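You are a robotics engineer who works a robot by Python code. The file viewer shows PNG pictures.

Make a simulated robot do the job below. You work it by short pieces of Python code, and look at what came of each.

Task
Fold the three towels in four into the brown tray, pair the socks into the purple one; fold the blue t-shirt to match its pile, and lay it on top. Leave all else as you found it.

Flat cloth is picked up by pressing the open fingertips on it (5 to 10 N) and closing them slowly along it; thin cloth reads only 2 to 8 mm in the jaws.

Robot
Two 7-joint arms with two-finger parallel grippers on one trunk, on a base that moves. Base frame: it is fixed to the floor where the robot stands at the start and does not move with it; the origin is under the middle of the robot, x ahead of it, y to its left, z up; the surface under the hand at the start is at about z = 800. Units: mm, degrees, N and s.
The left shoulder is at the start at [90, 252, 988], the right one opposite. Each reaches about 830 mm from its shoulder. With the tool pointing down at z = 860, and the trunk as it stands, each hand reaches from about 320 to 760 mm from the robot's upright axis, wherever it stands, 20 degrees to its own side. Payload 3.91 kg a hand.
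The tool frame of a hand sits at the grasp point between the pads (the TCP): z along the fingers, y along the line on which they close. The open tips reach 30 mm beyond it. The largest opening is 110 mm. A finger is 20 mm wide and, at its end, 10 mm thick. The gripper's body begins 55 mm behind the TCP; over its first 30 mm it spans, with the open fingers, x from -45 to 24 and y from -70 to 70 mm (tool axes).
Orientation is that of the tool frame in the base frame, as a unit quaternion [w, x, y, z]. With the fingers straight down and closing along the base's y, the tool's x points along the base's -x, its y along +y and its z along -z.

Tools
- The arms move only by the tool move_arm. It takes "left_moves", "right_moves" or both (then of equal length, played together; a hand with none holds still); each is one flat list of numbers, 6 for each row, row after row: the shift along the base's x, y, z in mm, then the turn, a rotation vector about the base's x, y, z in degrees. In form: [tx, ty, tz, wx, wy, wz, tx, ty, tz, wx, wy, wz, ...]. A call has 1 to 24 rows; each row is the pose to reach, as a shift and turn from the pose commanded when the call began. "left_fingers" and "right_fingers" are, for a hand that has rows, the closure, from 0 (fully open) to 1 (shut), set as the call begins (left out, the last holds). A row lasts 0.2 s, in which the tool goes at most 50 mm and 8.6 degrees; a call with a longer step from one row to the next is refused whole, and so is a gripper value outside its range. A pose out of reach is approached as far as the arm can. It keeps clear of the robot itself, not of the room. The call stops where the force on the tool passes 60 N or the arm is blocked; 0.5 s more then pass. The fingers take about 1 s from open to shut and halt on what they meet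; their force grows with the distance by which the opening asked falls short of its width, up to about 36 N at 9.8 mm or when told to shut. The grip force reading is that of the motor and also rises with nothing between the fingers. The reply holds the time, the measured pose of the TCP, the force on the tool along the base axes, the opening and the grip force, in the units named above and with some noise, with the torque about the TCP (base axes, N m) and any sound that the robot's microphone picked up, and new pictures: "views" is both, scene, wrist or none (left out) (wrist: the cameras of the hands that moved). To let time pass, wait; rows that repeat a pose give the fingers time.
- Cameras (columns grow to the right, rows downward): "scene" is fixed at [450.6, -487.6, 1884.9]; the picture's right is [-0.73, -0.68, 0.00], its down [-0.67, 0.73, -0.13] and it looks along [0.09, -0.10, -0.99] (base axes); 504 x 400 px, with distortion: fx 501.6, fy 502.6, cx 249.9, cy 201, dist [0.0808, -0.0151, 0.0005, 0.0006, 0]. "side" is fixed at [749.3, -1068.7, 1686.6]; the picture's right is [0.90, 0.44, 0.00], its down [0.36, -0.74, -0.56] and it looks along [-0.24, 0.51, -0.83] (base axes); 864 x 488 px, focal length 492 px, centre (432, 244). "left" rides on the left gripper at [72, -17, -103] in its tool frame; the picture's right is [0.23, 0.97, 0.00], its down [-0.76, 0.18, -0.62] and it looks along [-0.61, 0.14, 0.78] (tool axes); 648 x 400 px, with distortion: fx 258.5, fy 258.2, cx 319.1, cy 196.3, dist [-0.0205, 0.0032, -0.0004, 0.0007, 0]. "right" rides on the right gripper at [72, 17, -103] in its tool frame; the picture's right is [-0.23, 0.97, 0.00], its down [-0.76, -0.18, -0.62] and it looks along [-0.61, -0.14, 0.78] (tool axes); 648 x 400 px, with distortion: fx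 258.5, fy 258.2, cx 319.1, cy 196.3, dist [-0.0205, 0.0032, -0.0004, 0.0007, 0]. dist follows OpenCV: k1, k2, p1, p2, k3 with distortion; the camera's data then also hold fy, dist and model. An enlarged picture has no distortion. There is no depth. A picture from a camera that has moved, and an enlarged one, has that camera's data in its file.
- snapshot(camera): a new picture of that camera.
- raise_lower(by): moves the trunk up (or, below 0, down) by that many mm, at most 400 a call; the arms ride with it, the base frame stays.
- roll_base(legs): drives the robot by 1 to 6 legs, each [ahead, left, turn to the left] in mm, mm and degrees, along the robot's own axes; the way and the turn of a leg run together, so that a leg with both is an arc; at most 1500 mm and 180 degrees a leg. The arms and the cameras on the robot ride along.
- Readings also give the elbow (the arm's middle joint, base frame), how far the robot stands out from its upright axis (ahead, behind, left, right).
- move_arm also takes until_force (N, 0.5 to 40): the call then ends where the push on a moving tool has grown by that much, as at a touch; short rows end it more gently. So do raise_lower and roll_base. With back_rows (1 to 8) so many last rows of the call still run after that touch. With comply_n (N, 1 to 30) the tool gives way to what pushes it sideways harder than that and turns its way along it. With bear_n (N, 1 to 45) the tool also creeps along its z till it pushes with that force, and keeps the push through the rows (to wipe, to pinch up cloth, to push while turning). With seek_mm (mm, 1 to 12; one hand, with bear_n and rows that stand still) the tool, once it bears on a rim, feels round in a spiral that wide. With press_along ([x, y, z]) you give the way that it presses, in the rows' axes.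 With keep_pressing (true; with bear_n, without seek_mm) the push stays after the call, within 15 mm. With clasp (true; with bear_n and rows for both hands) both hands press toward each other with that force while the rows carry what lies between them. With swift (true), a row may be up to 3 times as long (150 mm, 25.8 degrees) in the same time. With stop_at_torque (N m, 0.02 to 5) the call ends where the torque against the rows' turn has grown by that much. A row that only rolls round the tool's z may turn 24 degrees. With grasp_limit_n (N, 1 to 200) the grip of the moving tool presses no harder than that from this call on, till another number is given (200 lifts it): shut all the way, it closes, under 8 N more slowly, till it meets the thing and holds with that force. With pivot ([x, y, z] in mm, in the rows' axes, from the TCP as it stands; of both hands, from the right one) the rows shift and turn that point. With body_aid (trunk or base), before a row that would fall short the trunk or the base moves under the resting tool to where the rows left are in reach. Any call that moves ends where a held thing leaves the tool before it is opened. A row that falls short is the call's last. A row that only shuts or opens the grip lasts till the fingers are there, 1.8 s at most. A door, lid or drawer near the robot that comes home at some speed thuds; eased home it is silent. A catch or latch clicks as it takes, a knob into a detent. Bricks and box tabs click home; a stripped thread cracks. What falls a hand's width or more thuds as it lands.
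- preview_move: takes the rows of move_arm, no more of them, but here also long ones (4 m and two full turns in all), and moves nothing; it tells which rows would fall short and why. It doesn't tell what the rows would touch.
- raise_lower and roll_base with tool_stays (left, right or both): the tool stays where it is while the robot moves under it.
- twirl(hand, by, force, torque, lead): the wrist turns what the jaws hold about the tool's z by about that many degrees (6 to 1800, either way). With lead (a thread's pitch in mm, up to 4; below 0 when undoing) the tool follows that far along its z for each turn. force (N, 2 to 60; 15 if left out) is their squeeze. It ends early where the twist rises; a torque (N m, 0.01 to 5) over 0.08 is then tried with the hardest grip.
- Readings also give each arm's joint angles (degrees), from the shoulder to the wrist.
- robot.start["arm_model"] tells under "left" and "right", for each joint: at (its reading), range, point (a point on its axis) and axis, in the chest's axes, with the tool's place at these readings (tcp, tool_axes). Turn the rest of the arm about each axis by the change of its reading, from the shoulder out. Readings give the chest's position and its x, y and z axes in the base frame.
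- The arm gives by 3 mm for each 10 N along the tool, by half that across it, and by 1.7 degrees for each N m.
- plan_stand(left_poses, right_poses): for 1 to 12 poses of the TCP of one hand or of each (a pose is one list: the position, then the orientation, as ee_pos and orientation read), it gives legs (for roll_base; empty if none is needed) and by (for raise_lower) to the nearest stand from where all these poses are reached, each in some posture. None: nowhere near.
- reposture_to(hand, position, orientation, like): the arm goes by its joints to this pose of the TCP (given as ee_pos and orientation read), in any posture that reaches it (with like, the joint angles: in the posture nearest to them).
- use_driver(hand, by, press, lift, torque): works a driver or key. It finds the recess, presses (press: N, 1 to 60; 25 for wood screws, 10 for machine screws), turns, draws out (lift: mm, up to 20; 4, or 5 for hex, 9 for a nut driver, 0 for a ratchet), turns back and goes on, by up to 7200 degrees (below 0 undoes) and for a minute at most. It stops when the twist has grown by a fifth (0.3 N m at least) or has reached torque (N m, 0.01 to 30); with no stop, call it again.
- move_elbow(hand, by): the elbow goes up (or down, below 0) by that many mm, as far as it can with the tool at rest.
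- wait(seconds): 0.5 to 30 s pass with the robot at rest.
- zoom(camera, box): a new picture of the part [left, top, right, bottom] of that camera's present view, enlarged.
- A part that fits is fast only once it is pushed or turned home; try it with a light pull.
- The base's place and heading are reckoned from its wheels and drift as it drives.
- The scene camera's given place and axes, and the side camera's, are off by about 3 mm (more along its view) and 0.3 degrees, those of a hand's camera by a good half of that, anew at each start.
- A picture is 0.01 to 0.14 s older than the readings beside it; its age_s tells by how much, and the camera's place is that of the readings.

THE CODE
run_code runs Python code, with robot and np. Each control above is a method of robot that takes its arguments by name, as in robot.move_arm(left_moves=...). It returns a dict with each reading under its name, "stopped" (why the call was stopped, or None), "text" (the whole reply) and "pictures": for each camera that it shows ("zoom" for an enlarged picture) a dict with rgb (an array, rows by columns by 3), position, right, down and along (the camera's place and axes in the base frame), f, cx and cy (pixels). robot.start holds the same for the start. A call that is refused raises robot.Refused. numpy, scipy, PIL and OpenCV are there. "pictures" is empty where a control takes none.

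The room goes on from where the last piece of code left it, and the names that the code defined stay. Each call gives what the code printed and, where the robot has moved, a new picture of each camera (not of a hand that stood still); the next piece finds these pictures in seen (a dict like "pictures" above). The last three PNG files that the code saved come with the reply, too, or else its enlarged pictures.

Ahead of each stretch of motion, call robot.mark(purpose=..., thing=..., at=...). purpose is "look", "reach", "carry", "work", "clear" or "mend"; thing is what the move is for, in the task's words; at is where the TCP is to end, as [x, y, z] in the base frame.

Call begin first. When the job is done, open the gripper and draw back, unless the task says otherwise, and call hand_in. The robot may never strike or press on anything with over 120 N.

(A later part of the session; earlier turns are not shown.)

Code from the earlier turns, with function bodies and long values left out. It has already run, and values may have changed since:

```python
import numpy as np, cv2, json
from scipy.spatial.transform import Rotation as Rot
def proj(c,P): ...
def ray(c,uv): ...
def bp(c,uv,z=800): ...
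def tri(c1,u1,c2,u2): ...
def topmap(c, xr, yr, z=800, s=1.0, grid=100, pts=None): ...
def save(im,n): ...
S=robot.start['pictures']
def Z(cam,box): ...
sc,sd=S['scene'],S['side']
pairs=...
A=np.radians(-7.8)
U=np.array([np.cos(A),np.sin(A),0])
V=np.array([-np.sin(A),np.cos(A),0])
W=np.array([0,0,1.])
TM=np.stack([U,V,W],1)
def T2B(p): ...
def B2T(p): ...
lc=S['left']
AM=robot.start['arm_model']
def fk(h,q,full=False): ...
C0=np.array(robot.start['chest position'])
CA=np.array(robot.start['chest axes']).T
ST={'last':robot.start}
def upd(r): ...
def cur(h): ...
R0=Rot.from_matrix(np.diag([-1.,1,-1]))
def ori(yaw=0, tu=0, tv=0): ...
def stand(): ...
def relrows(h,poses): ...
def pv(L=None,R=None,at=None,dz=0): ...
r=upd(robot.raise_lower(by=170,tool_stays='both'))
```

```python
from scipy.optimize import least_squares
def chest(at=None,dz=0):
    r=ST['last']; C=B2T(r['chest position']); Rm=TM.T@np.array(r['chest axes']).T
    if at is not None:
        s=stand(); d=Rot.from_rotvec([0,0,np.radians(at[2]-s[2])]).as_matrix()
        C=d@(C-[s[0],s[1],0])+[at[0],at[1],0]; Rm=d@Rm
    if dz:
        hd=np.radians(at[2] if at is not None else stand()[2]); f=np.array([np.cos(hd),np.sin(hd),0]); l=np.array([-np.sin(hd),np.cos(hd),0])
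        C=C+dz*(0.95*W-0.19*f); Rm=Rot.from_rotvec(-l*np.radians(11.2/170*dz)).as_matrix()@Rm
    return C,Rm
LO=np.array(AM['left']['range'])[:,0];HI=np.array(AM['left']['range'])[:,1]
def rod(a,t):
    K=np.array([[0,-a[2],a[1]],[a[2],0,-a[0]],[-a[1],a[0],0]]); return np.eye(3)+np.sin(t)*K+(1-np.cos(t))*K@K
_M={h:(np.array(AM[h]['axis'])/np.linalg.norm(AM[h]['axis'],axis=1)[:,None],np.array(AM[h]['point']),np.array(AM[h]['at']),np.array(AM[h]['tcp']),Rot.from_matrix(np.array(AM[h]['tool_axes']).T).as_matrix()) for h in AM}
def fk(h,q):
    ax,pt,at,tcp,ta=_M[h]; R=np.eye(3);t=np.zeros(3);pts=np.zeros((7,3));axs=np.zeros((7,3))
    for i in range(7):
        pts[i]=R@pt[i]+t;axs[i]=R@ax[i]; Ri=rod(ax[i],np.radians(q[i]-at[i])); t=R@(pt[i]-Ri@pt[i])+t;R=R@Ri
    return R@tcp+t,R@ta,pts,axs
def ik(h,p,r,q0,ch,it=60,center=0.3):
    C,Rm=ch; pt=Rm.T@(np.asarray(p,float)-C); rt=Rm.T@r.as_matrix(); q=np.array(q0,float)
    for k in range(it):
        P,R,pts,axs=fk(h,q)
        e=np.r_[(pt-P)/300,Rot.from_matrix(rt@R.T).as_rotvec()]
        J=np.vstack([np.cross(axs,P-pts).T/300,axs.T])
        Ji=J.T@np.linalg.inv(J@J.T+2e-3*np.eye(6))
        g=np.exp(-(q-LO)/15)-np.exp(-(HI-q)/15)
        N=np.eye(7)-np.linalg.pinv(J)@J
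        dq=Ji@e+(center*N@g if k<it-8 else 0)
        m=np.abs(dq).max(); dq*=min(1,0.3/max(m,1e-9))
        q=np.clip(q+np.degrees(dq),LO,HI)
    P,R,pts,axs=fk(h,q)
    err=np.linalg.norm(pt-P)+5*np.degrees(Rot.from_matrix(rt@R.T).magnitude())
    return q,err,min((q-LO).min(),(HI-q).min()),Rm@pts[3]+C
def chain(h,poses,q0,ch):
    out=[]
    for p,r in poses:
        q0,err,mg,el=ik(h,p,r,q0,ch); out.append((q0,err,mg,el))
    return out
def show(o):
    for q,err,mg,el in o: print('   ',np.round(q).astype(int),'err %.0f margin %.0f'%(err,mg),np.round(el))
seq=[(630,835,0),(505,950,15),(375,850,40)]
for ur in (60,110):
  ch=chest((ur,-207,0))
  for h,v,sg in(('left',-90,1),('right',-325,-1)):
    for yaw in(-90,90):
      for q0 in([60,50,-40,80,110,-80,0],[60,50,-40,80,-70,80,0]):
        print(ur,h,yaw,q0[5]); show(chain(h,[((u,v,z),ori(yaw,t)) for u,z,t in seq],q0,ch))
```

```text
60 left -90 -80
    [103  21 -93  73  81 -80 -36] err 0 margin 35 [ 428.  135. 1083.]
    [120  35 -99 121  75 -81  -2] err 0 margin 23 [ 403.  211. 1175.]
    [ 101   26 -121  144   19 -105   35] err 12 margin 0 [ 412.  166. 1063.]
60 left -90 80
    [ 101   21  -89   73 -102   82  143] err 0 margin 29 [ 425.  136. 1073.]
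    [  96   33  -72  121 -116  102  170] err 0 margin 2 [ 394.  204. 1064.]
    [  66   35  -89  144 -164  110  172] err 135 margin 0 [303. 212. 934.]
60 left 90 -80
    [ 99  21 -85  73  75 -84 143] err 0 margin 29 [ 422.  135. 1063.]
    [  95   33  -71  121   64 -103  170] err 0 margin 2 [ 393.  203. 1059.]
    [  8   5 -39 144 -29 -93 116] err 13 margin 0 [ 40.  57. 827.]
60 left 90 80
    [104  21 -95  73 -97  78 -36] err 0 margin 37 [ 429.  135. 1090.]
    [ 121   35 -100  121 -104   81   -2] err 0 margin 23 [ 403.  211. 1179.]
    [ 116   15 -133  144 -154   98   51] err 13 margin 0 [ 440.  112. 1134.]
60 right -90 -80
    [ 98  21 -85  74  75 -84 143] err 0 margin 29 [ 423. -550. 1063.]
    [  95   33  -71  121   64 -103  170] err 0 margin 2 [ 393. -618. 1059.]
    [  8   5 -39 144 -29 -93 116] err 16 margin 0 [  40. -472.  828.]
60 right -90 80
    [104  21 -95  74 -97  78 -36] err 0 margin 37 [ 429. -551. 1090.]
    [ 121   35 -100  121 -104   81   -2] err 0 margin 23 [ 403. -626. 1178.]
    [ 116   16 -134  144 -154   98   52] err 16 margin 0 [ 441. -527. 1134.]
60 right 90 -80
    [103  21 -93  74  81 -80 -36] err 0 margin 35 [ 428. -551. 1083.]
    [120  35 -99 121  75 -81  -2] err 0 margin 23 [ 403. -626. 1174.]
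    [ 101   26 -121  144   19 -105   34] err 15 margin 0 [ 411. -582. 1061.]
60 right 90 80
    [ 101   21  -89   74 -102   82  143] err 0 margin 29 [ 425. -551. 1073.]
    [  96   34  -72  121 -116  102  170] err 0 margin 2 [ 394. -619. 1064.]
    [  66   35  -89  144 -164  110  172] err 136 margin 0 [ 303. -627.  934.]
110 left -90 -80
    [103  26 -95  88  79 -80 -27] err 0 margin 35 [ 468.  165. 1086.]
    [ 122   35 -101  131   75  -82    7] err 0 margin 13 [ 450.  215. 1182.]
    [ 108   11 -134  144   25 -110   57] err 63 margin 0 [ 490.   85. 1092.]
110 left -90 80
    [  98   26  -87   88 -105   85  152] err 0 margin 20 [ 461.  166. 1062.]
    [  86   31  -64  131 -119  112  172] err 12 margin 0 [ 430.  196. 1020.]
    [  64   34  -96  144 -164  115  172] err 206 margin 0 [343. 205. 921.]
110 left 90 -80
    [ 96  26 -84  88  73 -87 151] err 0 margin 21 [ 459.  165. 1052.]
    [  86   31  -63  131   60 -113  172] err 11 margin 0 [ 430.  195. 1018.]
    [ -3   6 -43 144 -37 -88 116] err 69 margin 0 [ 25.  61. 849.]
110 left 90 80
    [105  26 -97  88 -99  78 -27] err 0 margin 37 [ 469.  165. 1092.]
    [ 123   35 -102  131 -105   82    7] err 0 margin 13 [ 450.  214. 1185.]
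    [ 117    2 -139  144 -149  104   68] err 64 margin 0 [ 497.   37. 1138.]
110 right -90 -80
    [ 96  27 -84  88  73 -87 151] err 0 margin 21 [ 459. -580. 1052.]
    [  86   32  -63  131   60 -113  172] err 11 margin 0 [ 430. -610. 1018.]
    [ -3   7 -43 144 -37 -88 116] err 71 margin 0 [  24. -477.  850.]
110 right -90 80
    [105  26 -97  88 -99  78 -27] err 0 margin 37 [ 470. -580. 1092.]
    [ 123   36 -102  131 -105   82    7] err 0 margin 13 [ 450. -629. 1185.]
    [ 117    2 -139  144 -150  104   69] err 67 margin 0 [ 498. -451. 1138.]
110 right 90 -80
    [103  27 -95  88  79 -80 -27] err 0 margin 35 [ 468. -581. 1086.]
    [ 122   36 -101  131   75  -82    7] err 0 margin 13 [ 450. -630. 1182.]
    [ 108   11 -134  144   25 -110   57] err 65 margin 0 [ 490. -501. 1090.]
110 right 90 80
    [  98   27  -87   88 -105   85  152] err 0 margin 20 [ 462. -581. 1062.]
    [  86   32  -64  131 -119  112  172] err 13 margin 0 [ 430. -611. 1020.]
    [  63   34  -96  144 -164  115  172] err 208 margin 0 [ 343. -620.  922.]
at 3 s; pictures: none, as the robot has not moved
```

```python
def drive(*targets,**kw):
    s=stand(); legs=[]
    for t in targets:
        d=np.array(t[:2])-s[:2]; h=np.radians(s[2])
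        legs.append([float(d[0]*np.cos(h)+d[1]*np.sin(h)),float(-d[0]*np.sin(h)+d[1]*np.cos(h)),float(t[2]-s[2])]); s=np.array(t,float)
    r=upd(robot.roll_base(legs=legs,**kw)); print('drive',np.round(legs),r['stopped'],'-> stand',stand()); return r
def quatB(r):
    q=(Rot.from_matrix(TM)*r).as_quat(); return [float(q[3]),float(q[0]),float(q[1]),float(q[2])]
def mark(p,t,at): robot.mark(purpose=p,thing=t,at=[float(x) for x in T2B(at)])
QN=[103,25,-93,75,81,-80,-30]
def repo(h,p,r,q0=QN):
    q,err,mg,el=ik(h,p,r,q0,chest())
    rr=upd(robot.reposture_to(hand=h,position=[float(x) for x in T2B(p)],orientation=quatB(r),like=[float(x) for x in q])); print('repo',h,rr['stopped'],cur(h)[0],rr[h+'_joint angles']); return rr
def st(hs=('left','right')):
    r=ST['last']
    for h in hs:
        p,o=cur(h); print(h,'p',p,'z-axis',np.round(o.as_matrix()[:,2]*100),'F',B2T(r[h+'_ft_force']),'open',r[h+'_opening'],'grip',r[h+'_grasp_force'],'q',np.round(r[h+'_joint angles']).astype(int))
mark('reach','yellow towel',[600,-90,950])
drive((5,-207,0))
repo('left',[600,-90,950],ori(-90))
mark('reach','yellow towel',[600,-330,950])
repo('right',[600,-330,950],ori(90))
print(ST['last']['text'])
```

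```text
drive [[ -28. -206.   -8.]] None -> stand [ -14.2 -207.9    0.2]
repo left None [599.8 -90.  949.8] [118.4, 17.3, -98.2, 65.6, 95.7, -84.5, -42.5]
repo right None [ 600.5 -330.2  950. ] [117.9, 18.4, -97.6, 66.2, 95.2, -85.0, -42.3]
time: 15.8
left_ee_pos: [582.0, -171.0, 950.2]
left_orientation: [0.0, 0.755, 0.656, 0.0]
left_ft_force: [0.4, 0.0, 0.2]
left_wrist_torque: [-0.01, 0.05, 0.0]
left_opening: 109.8
left_grasp_force: 0.1
left_joint angles: [118.3, 17.3, -98.3, 65.5, 95.7, -84.5, -42.6]
left_elbow: [384.0, 63.8, 1167.1]
right_ee_pos: [550.1, -408.6, 950.0]
right_orientation: [-0.001, -0.656, 0.755, 0.001]
right_ft_force: [0.0, 0.2, -0.1]
right_wrist_torque: [-0.03, 0.0, 0.0]
right_opening: 109.8
right_grasp_force: 0.0
right_joint angles: [117.9, 18.4, -97.6, 66.2, 95.2, -85.0, -42.3]
right_elbow: [296.0, -582.0, 1164.9]
trunk travel left (down, up): [-415.0, 99.0]
robot x, y, heading: [-42.5, -204.3, -7.6]
stands out: [680.0, 280.0, 400.0, 400.0]
chest position: [-0.7, -210.1, 1161.8]
chest axes: [[0.8969, -0.1202, -0.4257], [0.1328, 0.9911, 0.0], [0.4219, -0.0566, 0.9049]]
at 16 s; pictures: scene, right, left, side
```

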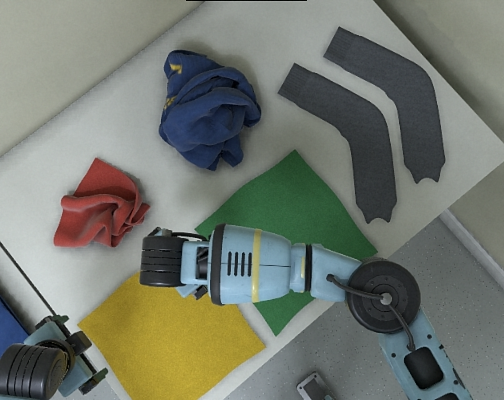

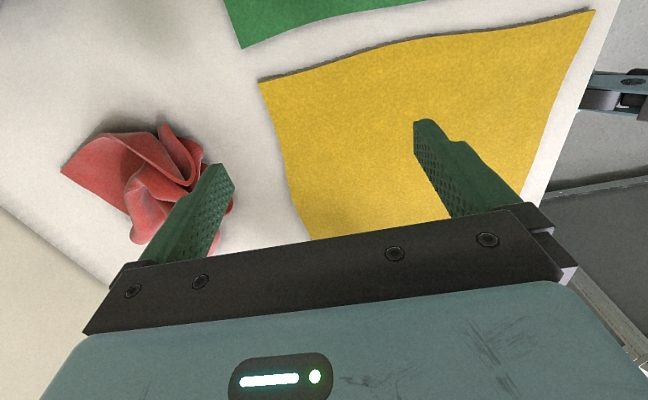

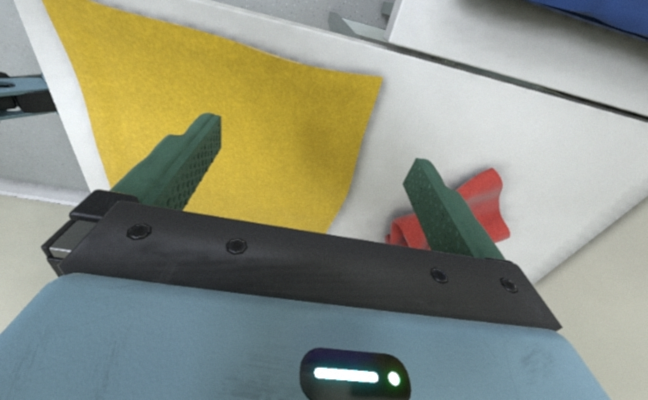

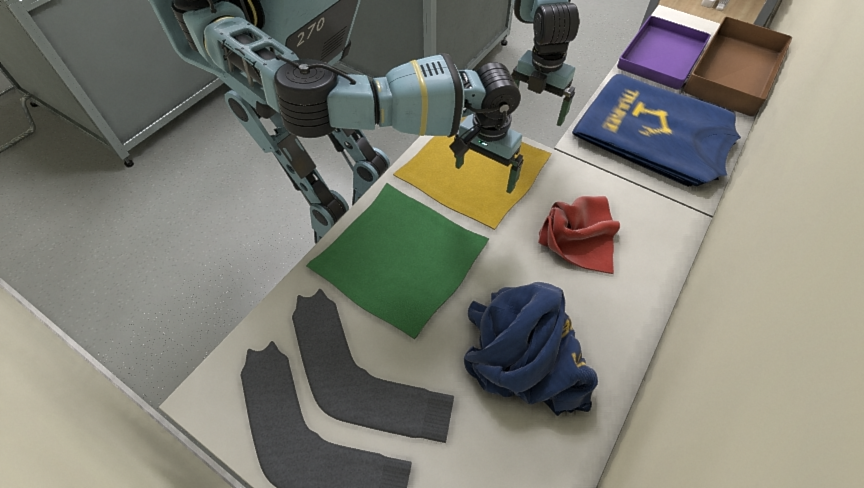

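```python
def TC(c):
    d=dict(c)
    for k in('position','right','down','along'): d[k]=B2T(c[k])
    return d
def snap(cam): return TC(robot.snapshot(camera=cam)['pictures'][cam])
def ZT(cam,box): return TC(Z(cam,box))
def seg(im,name):
    h=cv2.cvtColor(im,cv2.COLOR_RGB2HSV).astype(int);H,Sa,Va=h[...,0],h[...,1],h[...,2]
    m={'y':(H>17)&(H<35)&(Sa>110),'g':(H>50)&(H<80)&(Sa>80),'r':((H<8)|(H>170))&(Sa>80),'b':(H>100)&(H<125)&(Sa>70)}[name]
    return m.astype(np.uint8)
def zbox(cam,ur,vr,z=805,pad=4):
    c=snap(cam); uv=proj(c,np.array([[u,v,z] for u in ur for v in vr],float)); Hh,Ww=c['rgb'].shape[:2]
    a=np.maximum(uv.min(0)-pad,0);b=np.minimum(uv.max(0)+pad,[Ww,Hh]); return ZT(cam,[a[0],a[1],b[0],b[1]])
L=snap('left');Rr=snap('right')
ims=[topmap(c,(330,700),(-400,-20),z=807,s=1.5,grid=50) for c in(L,Rr)]
save(np.hstack(ims),'m1.png')
print('L far-left',bp(L,(383,77),807),'R far-right',bp(Rr,(258,83),807),'R near-right',bp(Rr,(596,9),807))
for k,(a,b) in pairs.items(): print(k,B2T(bp(sc,a,807)),B2T(bp(sd,b,807)))
print(tri(Rr,(258,83),TC(sd),(495.5,228)),tri(L,(383,77),TC(sd),(551,152.5)))
```

```text
L far-left [652.4 -63.3 807. ] R far-right [ 651.6 -352.2  807. ] R near-right [ 374.6 -344.5  807. ]
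g_fl [ 649.2 -380.2  807. ] [ 651.2 -375.3  807. ]
g_fr [ 646.3 -663.   807. ] [ 649.  -657.5  807. ]
g_nr [ 363.7 -650.5  807. ] [ 366.9 -649.1  807. ]
y_fl [649.6 -71.7 807. ] [649.8 -67.7 807. ]
y_fr [ 645.9 -355.7  807. ] [ 649.4 -345.7  807. ]
sock [ 797.4 -787.   807. ] [ 801.1 -784.5  807. ]
red [ 908.7 -315.6  807. ] [ 910.  -311.4  807. ]
(array([ 650.6, -352.6,  814.7]), np.float64(1.6264813763186368)) (array([651. , -64.4, 805. ]), np.float64(2.0979523487074783))
at 16 s; pictures: m1.png
```

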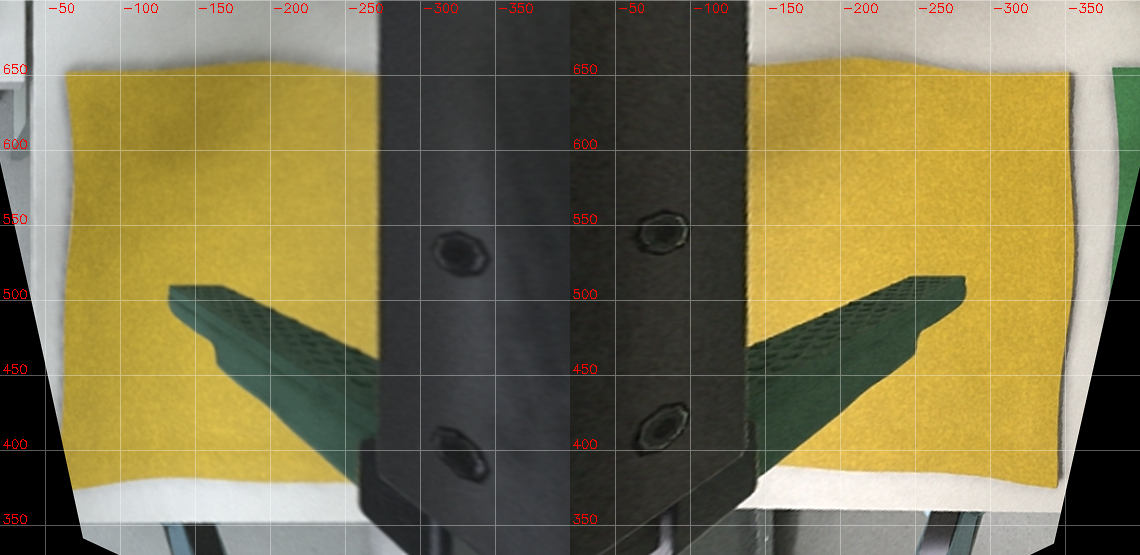

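```python
from scipy.interpolate import PchipInterpolator
def plan(paths,step=40,ang=7.5,ease=True):
    # paths: {hand:[(p,rot),...]} equal length; returns {hand:[poses]}
    fs={};seg_=None
    for h,P in paths.items():
        p0,r0=cur(h); ps=[p0];rv=[np.zeros(3)];rs=[r0]
        for p,r in P: ps.append(np.asarray(p,float));rs.append(r if r is not None else rs[-1])
        ps=np.array(ps); d=np.maximum(np.linalg.norm(np.diff(ps,axis=0),axis=1)/step,[np.degrees((rs[i+1]*rs[i].inv()).magnitude())/ang for i in range(len(P))])
        seg_=d if seg_ is None else np.maximum(seg_,d); fs[h]=(ps,rs)
    seg_=np.maximum(seg_,0.05); t=np.r_[0,np.cumsum(seg_)]
    from scipy.spatial.transform import Slerp
    ip={h:(PchipInterpolator(t,ps),Slerp(t,Rot.concatenate(rs))) for h,(ps,rs) in fs.items()}
    n=max(1,int(np.ceil(t[-1]))+(1 if ease and t[-1]>1.5 else 0))
    while True:
        w=np.ones(n)
        if ease and n>2: w[0]=w[-1]=0.55
        tt=np.minimum(np.cumsum(w)/w.sum()*t[-1],t[-1]); out={h:[(f(x),g(x)) for x in tt] for h,(f,g) in ip.items()}
        ok=True
        for h,P in out.items():
            Q=[cur(h)]+P
            for a,b in zip(Q[:-1],Q[1:]):
                if np.linalg.norm(a[0]-b[0])>min(48.5,step*1.3) or np.degrees((a[1]*b[1].inv()).magnitude())>8.4: ok=False
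        if ok: return out
        n+=1
def clo(mm): return float(np.clip(1-mm/110.,0,1))
def go(L=None,R=None,lo=None,ro=None,step=40,ang=7.5,hold=0,ease=True,check=True,quiet=False,**kw):
    paths={h:P for h,P in(('left',L),('right',R)) if P is not None}
    out=plan(paths,step,ang,ease)
    for h in out: out[h]=out[h]+[out[h][-1]]*hold
    n=len(next(iter(out.values()))); k=int(np.ceil(n/24)); m=int(np.ceil(n/k))
    for i in range(0,n,m):
        a={h+'_moves':relrows(h,P[i:i+m]) for h,P in out.items()}
        if check:
            t=robot.preview_move(**a)['text']
            if 'short' in t and 'would fall short' in t: print('PREVIEW:',t); raise RuntimeError('preview short')
        if lo is not None: a['left_fingers']=clo(lo)
        if ro is not None: a['right_fingers']=clo(ro)
        r=upd(robot.move_arm(**a,**kw))
        if r['stopped']: print('STOPPED:',r['stopped']); break
    if not quiet: st(tuple(paths))
    return r
def still(hs,n=3,o=None,quiet=False,**kw):
    a={h+'_moves':[0.]*6*n for h in hs}
    if o is not None:
        for h in hs: a[h+'_fingers']=clo(o)
    t0=ST['last']['time']; r=upd(robot.move_arm(**a,**kw))
    if r['stopped']: print('STOPPED:',r['stopped'])
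    if not quiet: print('dt %.1f'%(r['time']-t0)); st(hs)
    return r
BOTH=('left','right')
mark('reach','yellow towel',[625,-83,837])
go(L=[([625,-83,880],ori(-90)),([625,-83,850],ori(-90))],R=[([624,-333,880],ori(90)),([624,-333,850],ori(90))],lo=40,ro=40,step=30)
r=still(BOTH,n=5,bear_n=7); print(r['text'])
```

```text
left p [625.1 -83.1 849.6] z-axis [   0.    0. -100.] F [ 0.6  0.1 -0.1] open 40.3 grip 0.0 q [108  12 -99  51  91 -77 -51]
right p [ 623.3 -333.1  849.8] z-axis [   0.   -1. -100.] F [0.1 0.3 0.1] open 39.5 grip 0.1 q [ 109   13 -101   52   92  -77  -50]
dt 1.4
left p [625.4 -82.3 835.4] z-axis [   0.    0. -100.] F [0.5 0.4 0.2] open 40.3 grip 0.0 q [106  11 -99  49  90 -76 -51]
right p [ 623.1 -333.5  834.7] z-axis [   0.   -1. -100.] F [0.2 0.2 0.4] open 39.5 grip 0.1 q [ 107   12 -101   51   91  -76  -50]
time: 18.8
left_ee_pos: [608.4, -166.4, 835.4]
left_orientation: [0.0, 0.753, 0.658, 0.0]
left_ft_force: [0.5, 0.3, 0.2]
left_mean force: [0.64, 0.1, 0.01]
left_wrist_torque: [-0.05, 0.07, 0.01]
left_opening: 40.3
left_grasp_force: 0.0
left_joint angles: [106.5, 11.1, -99.1, 49.3, 90.4, -76.3, -51.3]
left_elbow: [379.9, 28.9, 1097.9]
right_ee_pos: [572.1, -415.0, 834.7]
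right_orientation: [-0.001, -0.659, 0.752, -0.003]
right_ft_force: [0.2, 0.2, 0.4]
right_mean force: [0.27, -0.01, 0.05]
right_wrist_torque: [-0.02, 0.02, 0.0]
right_opening: 39.5
right_grasp_force: 0.1
right_joint angles: [107.1, 12.1, -100.6, 51.2, 91.1, -75.5, -50.4]
right_elbow: [303.0, -546.2, 1101.1]
left joints allow a turn about the tool's z of: [120.0, -220.0]
right joints allow a turn about the tool's z of: [220.0, -120.0]
trunk travel left (down, up): [-415.0, 99.0]
robot x, y, heading: [-42.5, -204.3, -7.6]
stands out: [700.0, 280.0, 360.0, 370.0]
chest position: [-0.7, -210.1, 1161.5]
chest axes: [[0.8967, -0.1201, -0.4261], [0.1328, 0.9911, 0.0], [0.4223, -0.0566, 0.9047]]
at 19 s; pictures: scene, right, left, side
```

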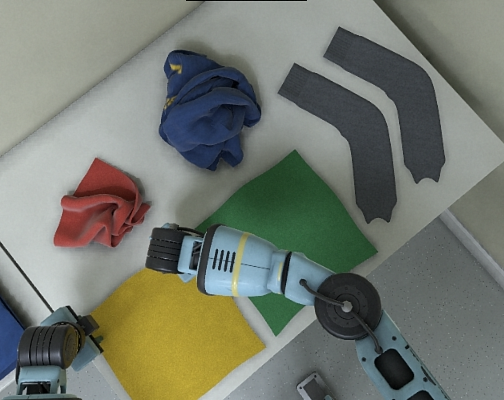

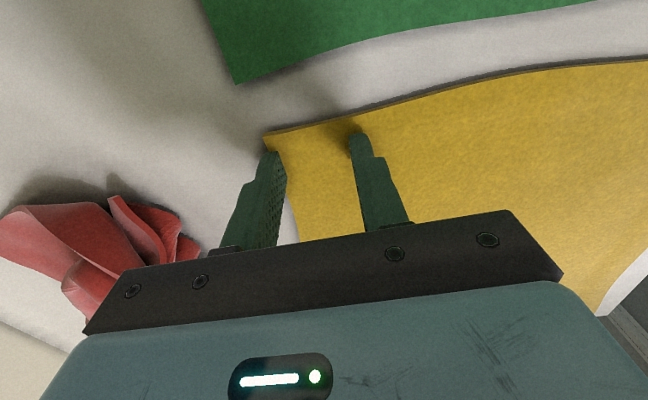

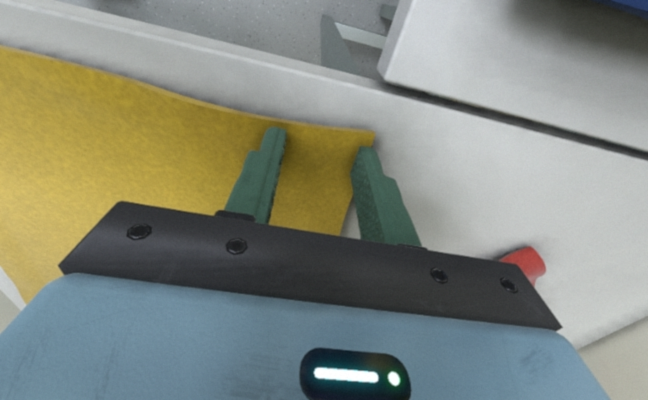

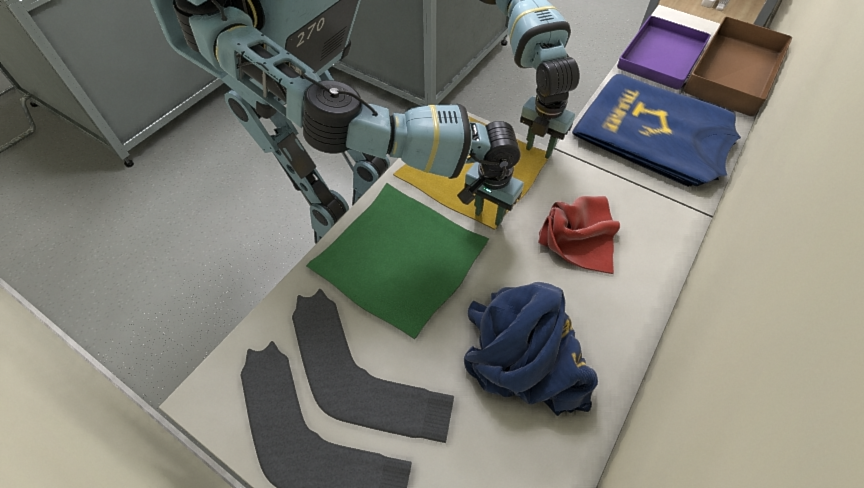

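```python
r=still(BOTH,n=7,bear_n=7)
if min(r['left_ft_force'][2],r['right_ft_force'][2])>4.5:
    r=still(BOTH,n=7,o=0,bear_n=7,grasp_limit_n=30)
save(np.hstack([Z('left',[220,80,420,240])['rgb'],Z('right',[220,80,420,240])['rgb']]),'z1.png')
```

```text
dt 1.6
left p [624.7 -82.8 831.4] z-axis [   0.   -0. -100.] F [0.3 1.3 6.7] open 40.3 grip 0.0 q [106  11 -99  48  90 -76 -52]
right p [ 623.2 -333.5  831.3] z-axis [   0.   -1. -100.] F [-0.3 -0.8  7.2] open 39.5 grip 0.0 q [ 107   12 -100   50   91  -75  -51]
dt 2.8
left p [624.6 -83.6 831.2] z-axis [   0.    0. -100.] F [-0.4  0.   7. ] open 4.2 grip 35.8 q [106  11 -99  49  90 -76 -52]
right p [ 623.3 -332.7  831.3] z-axis [   1.    0. -100.] F [-1.3  0.1  6.6] open 4.2 grip 35.5 q [ 106   12 -100   50   91  -75  -51]
at 23 s; pictures: scene, right, left, side, z1.png
```

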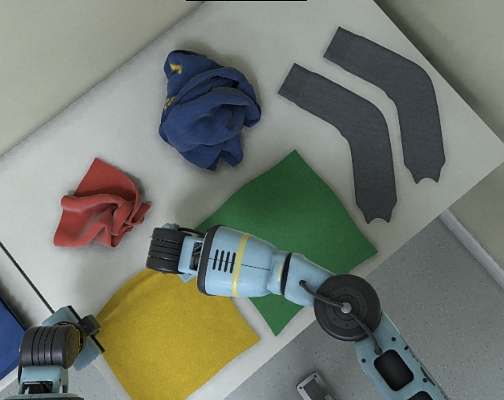

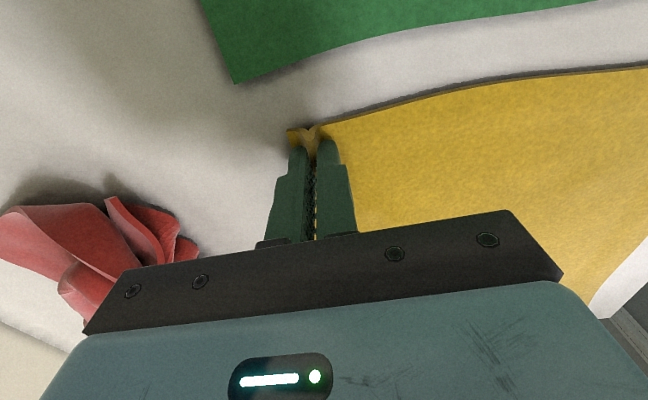

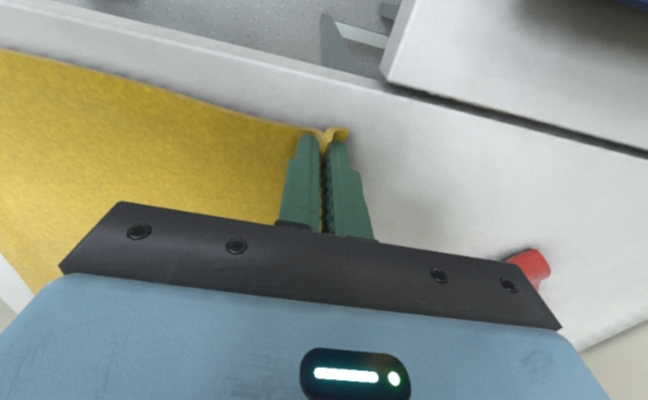

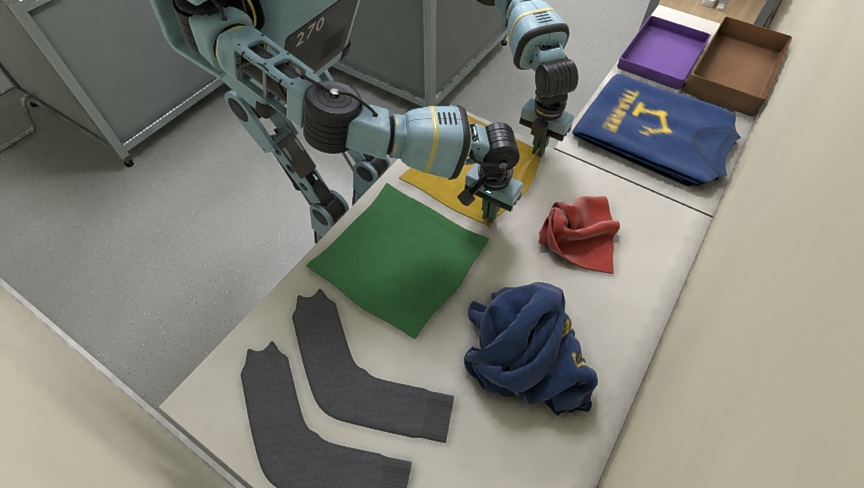

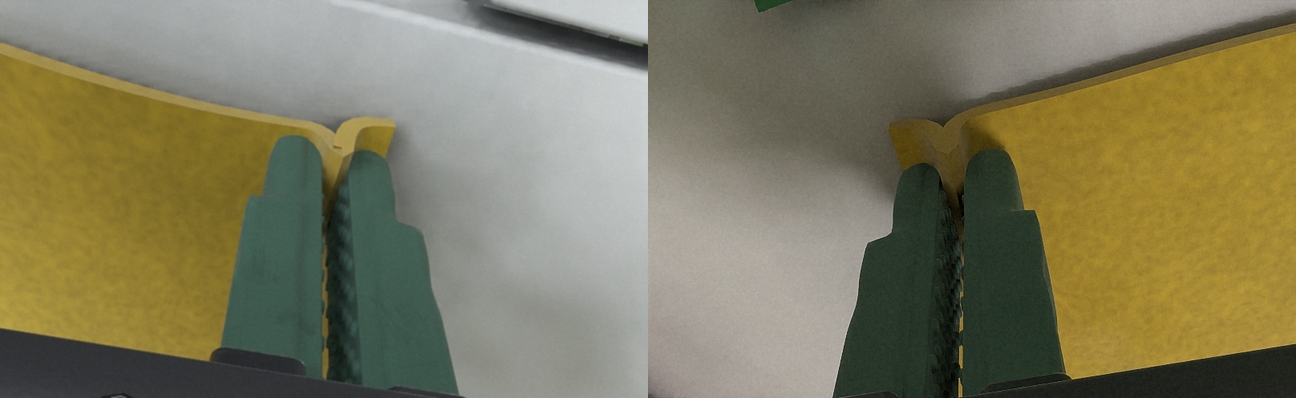

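```python
def both_maps(ur,vr,z=803,s=1.5,grid=50,cams=('scene','side'),pts=None):
    return np.hstack([topmap(zbox(c,ur,vr,z) if c in('scene','side') else snap(c),ur,vr,z=z,s=s,grid=grid,pts=pts) for c in cams])
save(both_maps((330,700),(-400,-20),z=807),'m1.png')
save(both_maps((330,700),(-400,-20),z=803,cams=('left','right')),'m2.png')
```

```text
at 23 s; pictures: m1.png, m2.png
```

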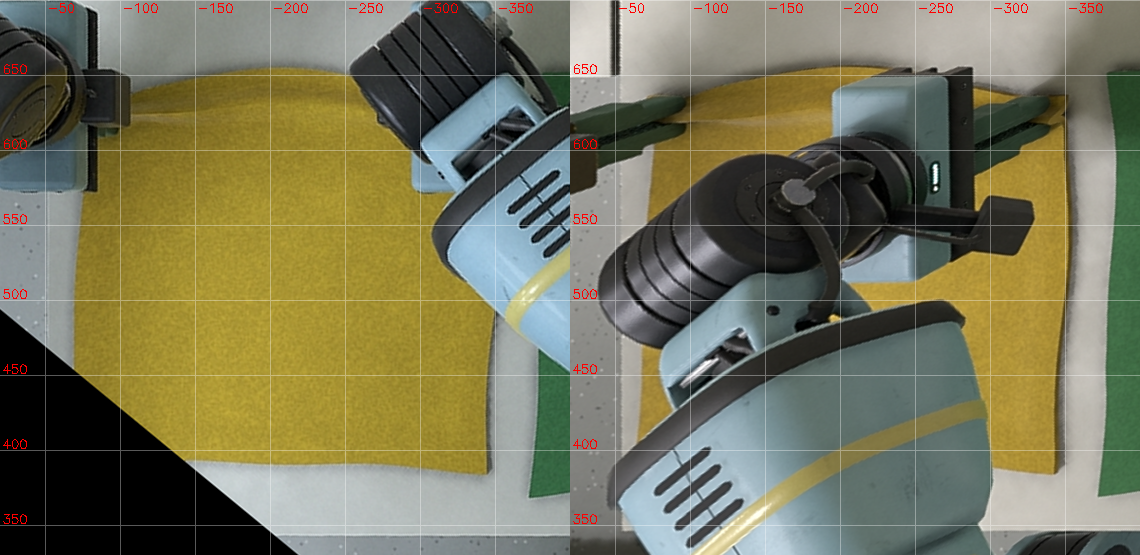

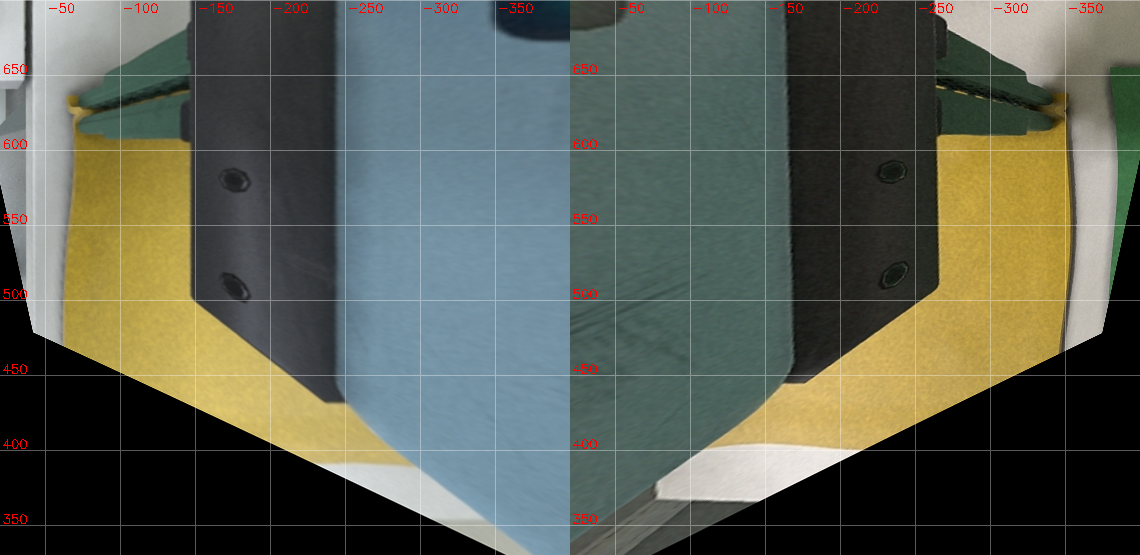

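```python
def tip(p,r): return (np.asarray(p,float)-30*r.as_matrix()[:,2],r)
arc=[(615,828,3,0),(580,862,12,.2),(530,876,22,.5),(475,858,31,.8),(436,820,35,1)]
mark('work','yellow towel',[420,-205,845])
go(L=[tip([u,-83+2*f,z],ori(-90,t)) for u,z,t,f in arc],R=[tip([u,-333+7*f,z],ori(90,t)) for u,z,t,f in arc],step=22)
save(np.hstack([Z('left',[200,40,460,240])['rgb'],Z('right',[200,40,460,240])['rgb']]),'z1.png')
save(both_maps((330,700),(-400,-20),z=803,cams=('left','right')),'m2.png')
```

```text
left p [419.5 -79.2 840.5] z-axis [ 57.  -0. -82.] F [ 0.4 -0.4  0.6] open 4.2 grip 35.6 q [ 107   34 -114  129   31  -81   18]
right p [ 418.4 -326.4  840.2] z-axis [ 57.   0. -82.] F [ 0.9 -0.2  0.9] open 3.8 grip 34.5 q [ 108   33 -114  128   32  -81   19]
at 27 s; pictures: scene, right, left, side, z1.png, m2.png
```

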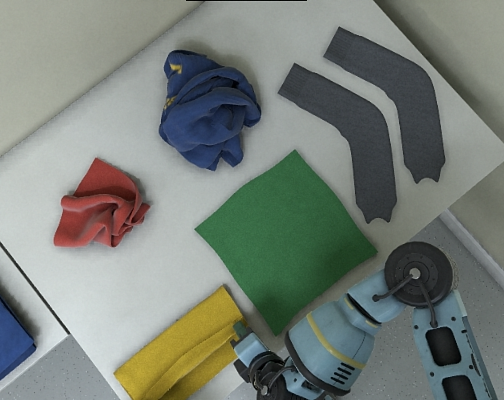

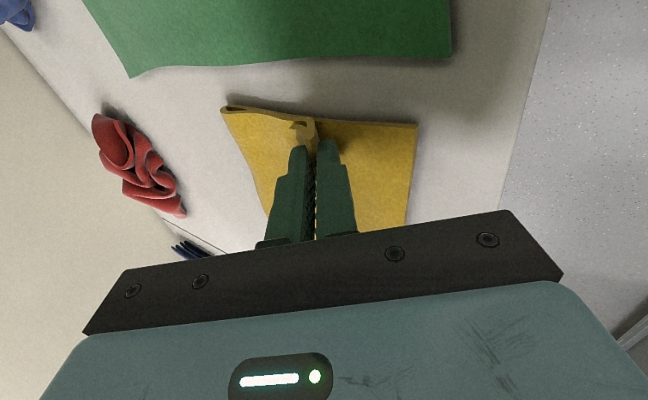

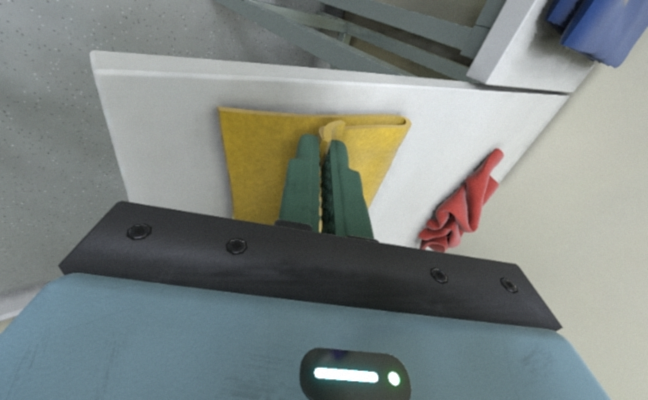

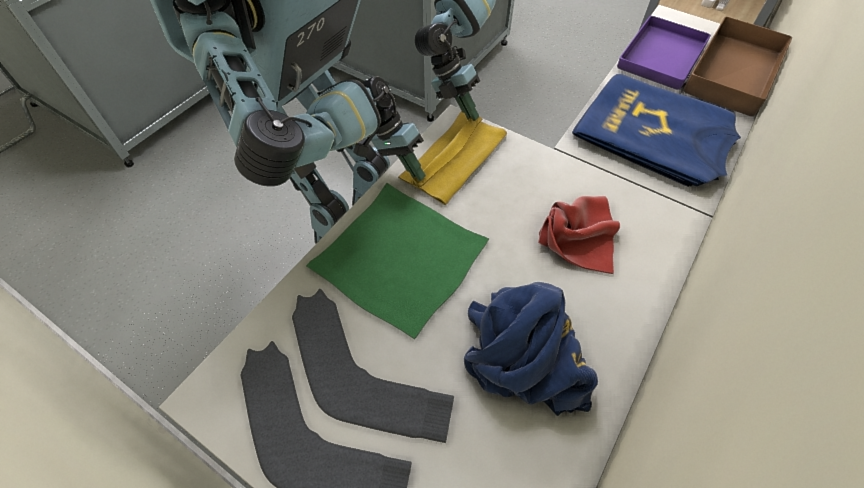

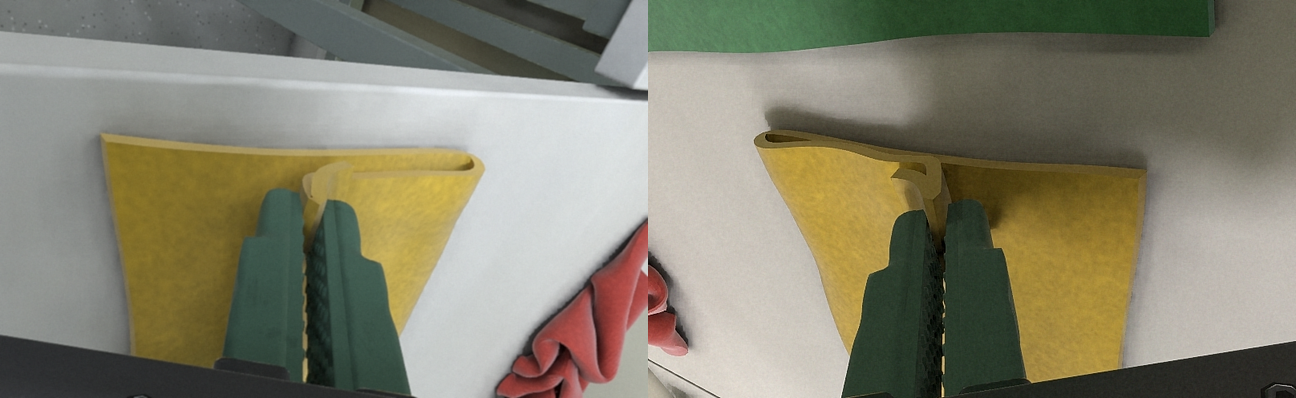

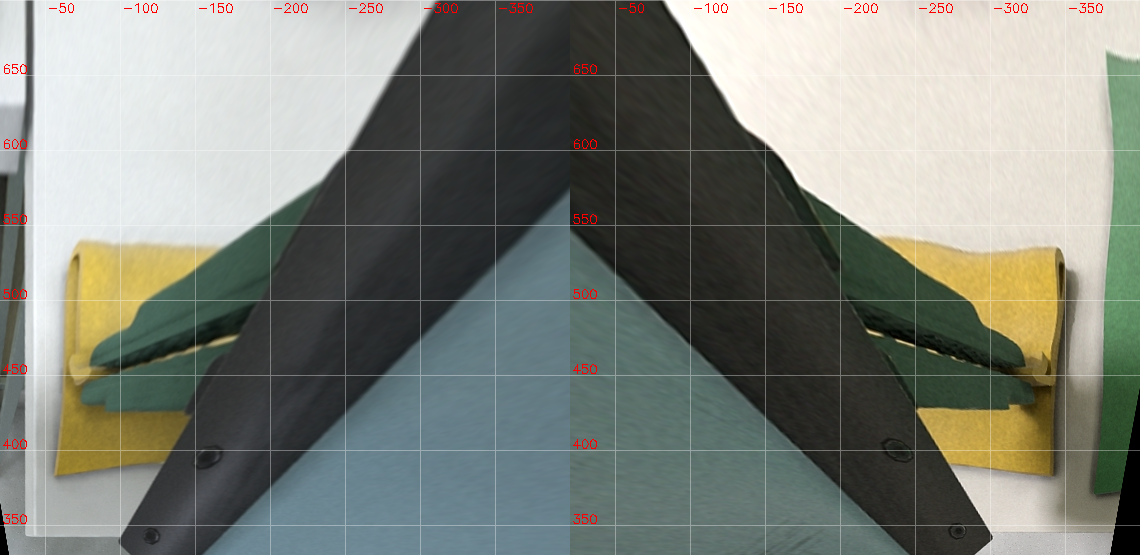

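```python
mark('clear','yellow towel',[395,-205,875])
go(L=[tip([432,-81,826],ori(-90,30)),tip([415,-81,845],ori(-90,20))],R=[tip([432,-326,826],ori(90,30)),tip([415,-326,845],ori(90,20))],lo=45,ro=45,step=8,ang=3)
save(np.hstack([Z('left',[200,40,460,240])['rgb'],Z('right',[200,40,460,240])['rgb']]),'z1.png')
save(both_maps((330,700),(-400,-20),z=807),'m1.png')
```

```text
left p [404.7 -81.2 873.4] z-axis [ 34.   0. -94.] F [0.7 0.4 0.2] open 45.2 grip 0.0 q [ 112   36 -108  128   56  -79    8]
right p [ 405.2 -325.9  873.1] z-axis [ 35.  -0. -94.] F [ 0.6 -0.3 -0.1] open 44.5 grip 0.0 q [ 113   34 -108  128   56  -78   10]
at 29 s; pictures: scene, right, left, side, z1.png, m1.png
```

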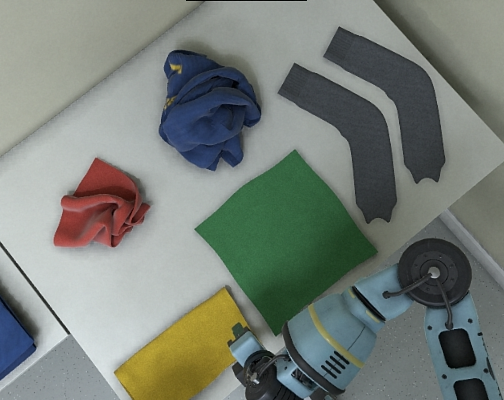

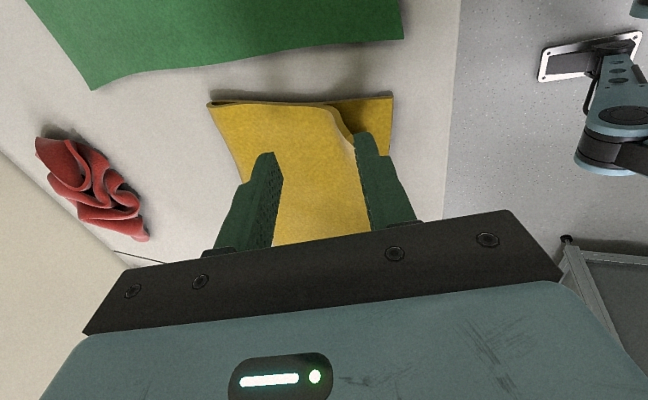

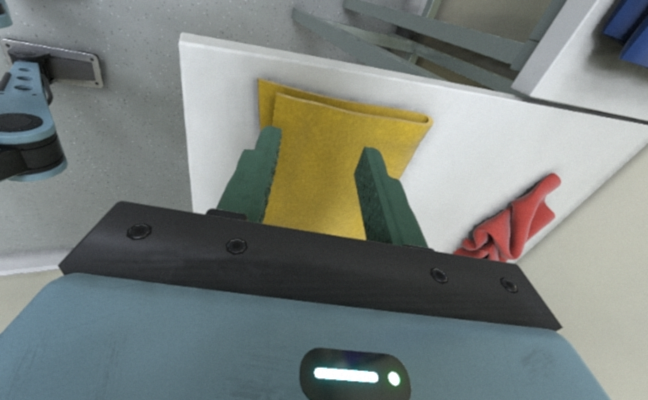

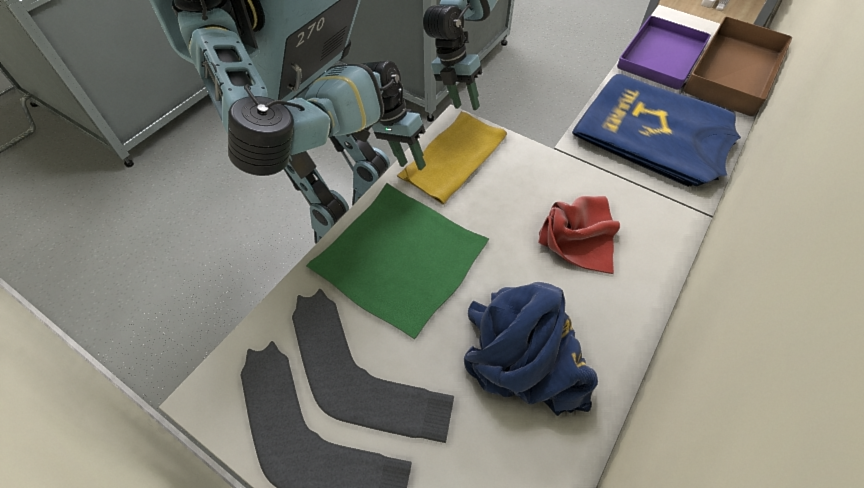

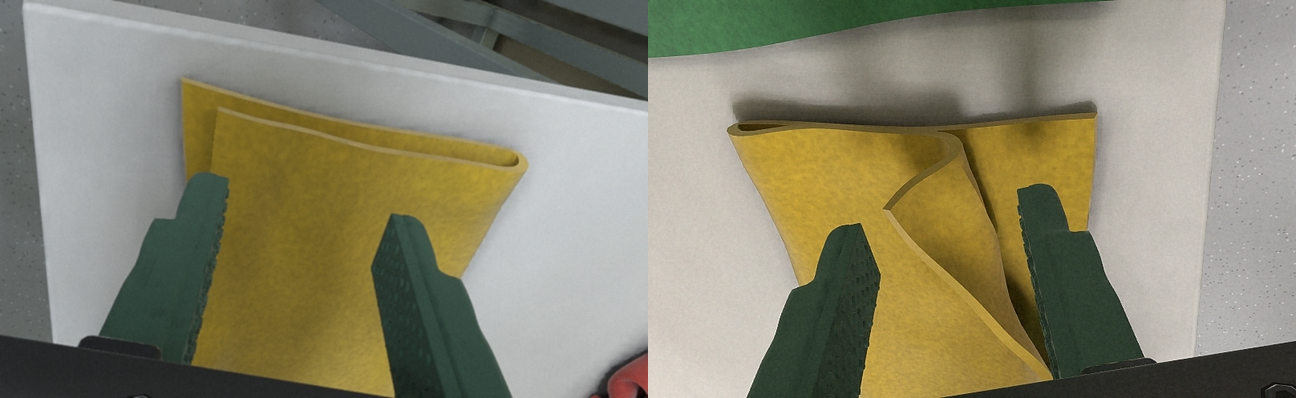

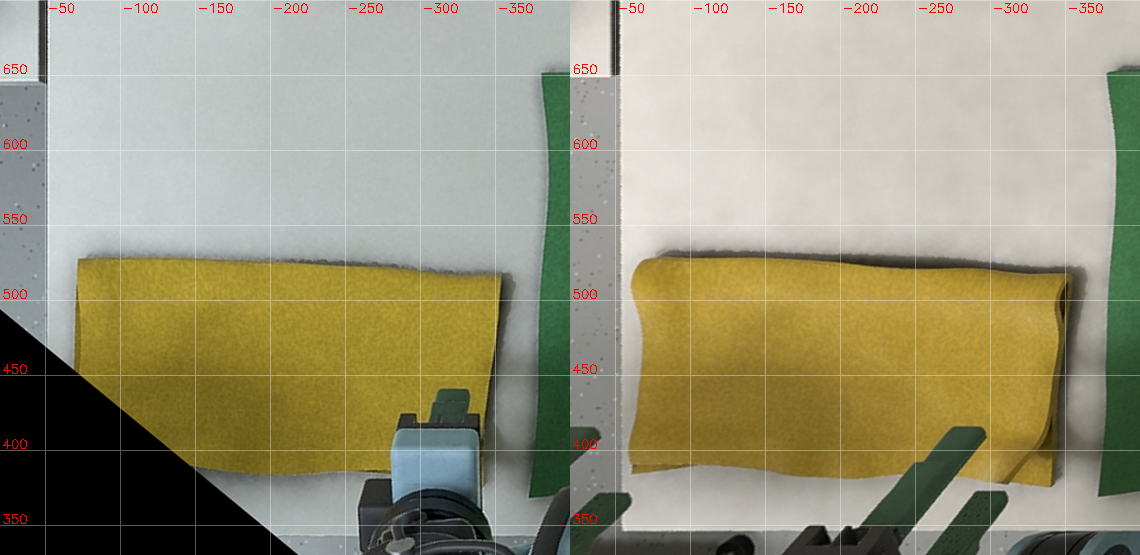

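```python
save(np.hstack([Z('left',[200,40,460,240])['rgb'],Z('right',[200,40,460,240])['rgb']]),'z1.png')
save(Z('side',[385,100,520,215])['rgb'],'z2.png')
```

```text
at 29 s; pictures: z1.png, z2.png
```

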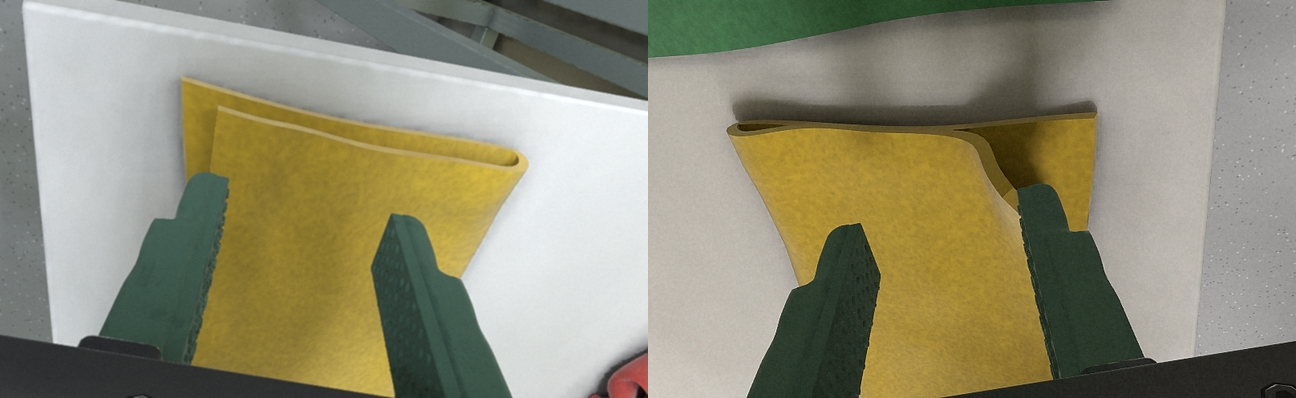

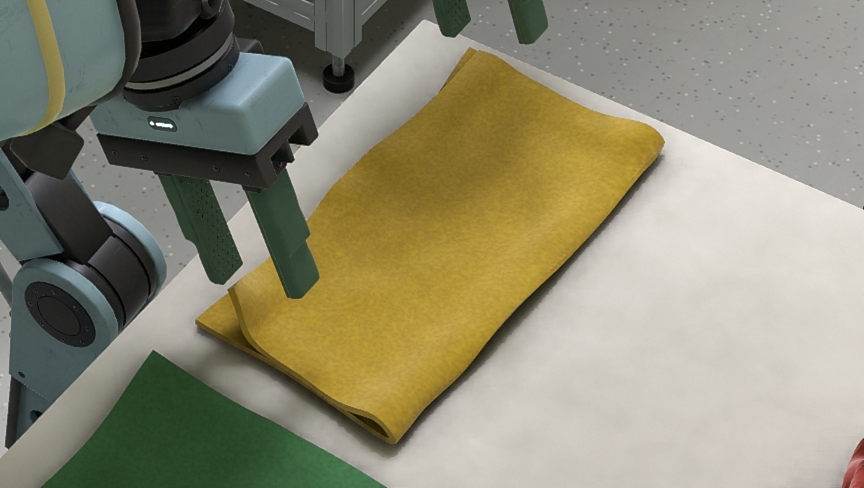

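```python
def qn(h): return ST['last'][h+'_joint angles']
seq=[tip([457,-99,802],ori(0)),tip([457,-195,876],ori(0,0,20)),tip([455,-292,828],ori(0,0,35))]
for at in [None,(0,-360,0),(0,-515,0)]:
    print(at); show(chain('left',seq,qn('left'),chest(at)))
print(pv(L=seq))
```

```text
None
    [104  29 -99 101  78 -78  74] err 0 margin 37 [ 345.  180. 1092.]
    [ 121   -1 -109   82   95  -91   81] err 0 margin 22 [ 377.   13. 1175.]
    [ 102  -23 -105   35   76 -109   67] err 121 margin 0 [ 331. -112. 1077.]
(0, -360, 0)
    [101  53 -95 110  76 -77  59] err 0 margin 34 [ 277.  140. 1096.]
    [ 124   25 -113  106   89  -89   80] err 0 margin 26 [ 372.    7. 1188.]
    [ 117   -3 -118   82   92  -97   84] err 0 margin 18 [ 392. -150. 1148.]
(0, -515, 0)
    [ 97  70 -91 102  80 -74  34] err 0 margin 41 [ 196.   39. 1110.]
    [ 121   51 -110  113   78  -92   63] err 0 margin 23 [ 293.  -23. 1167.]
    [ 119   22 -121  102   82  -95   81] err 0 margin 20 [ 379. -161. 1161.]
left hand would fall short: row 3 (row 3: the arm would meet the other arm; short by 94.0 mm and 13.0 degrees; no clear posture reaches the last pose from here; it does with the base 0.0 mm ahead and -100.0 to the left and the trunk moved by -150.0; with body_aid the robot looks for a place from which the rows are in reach)
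at 29 s; pictures: scene, side
```

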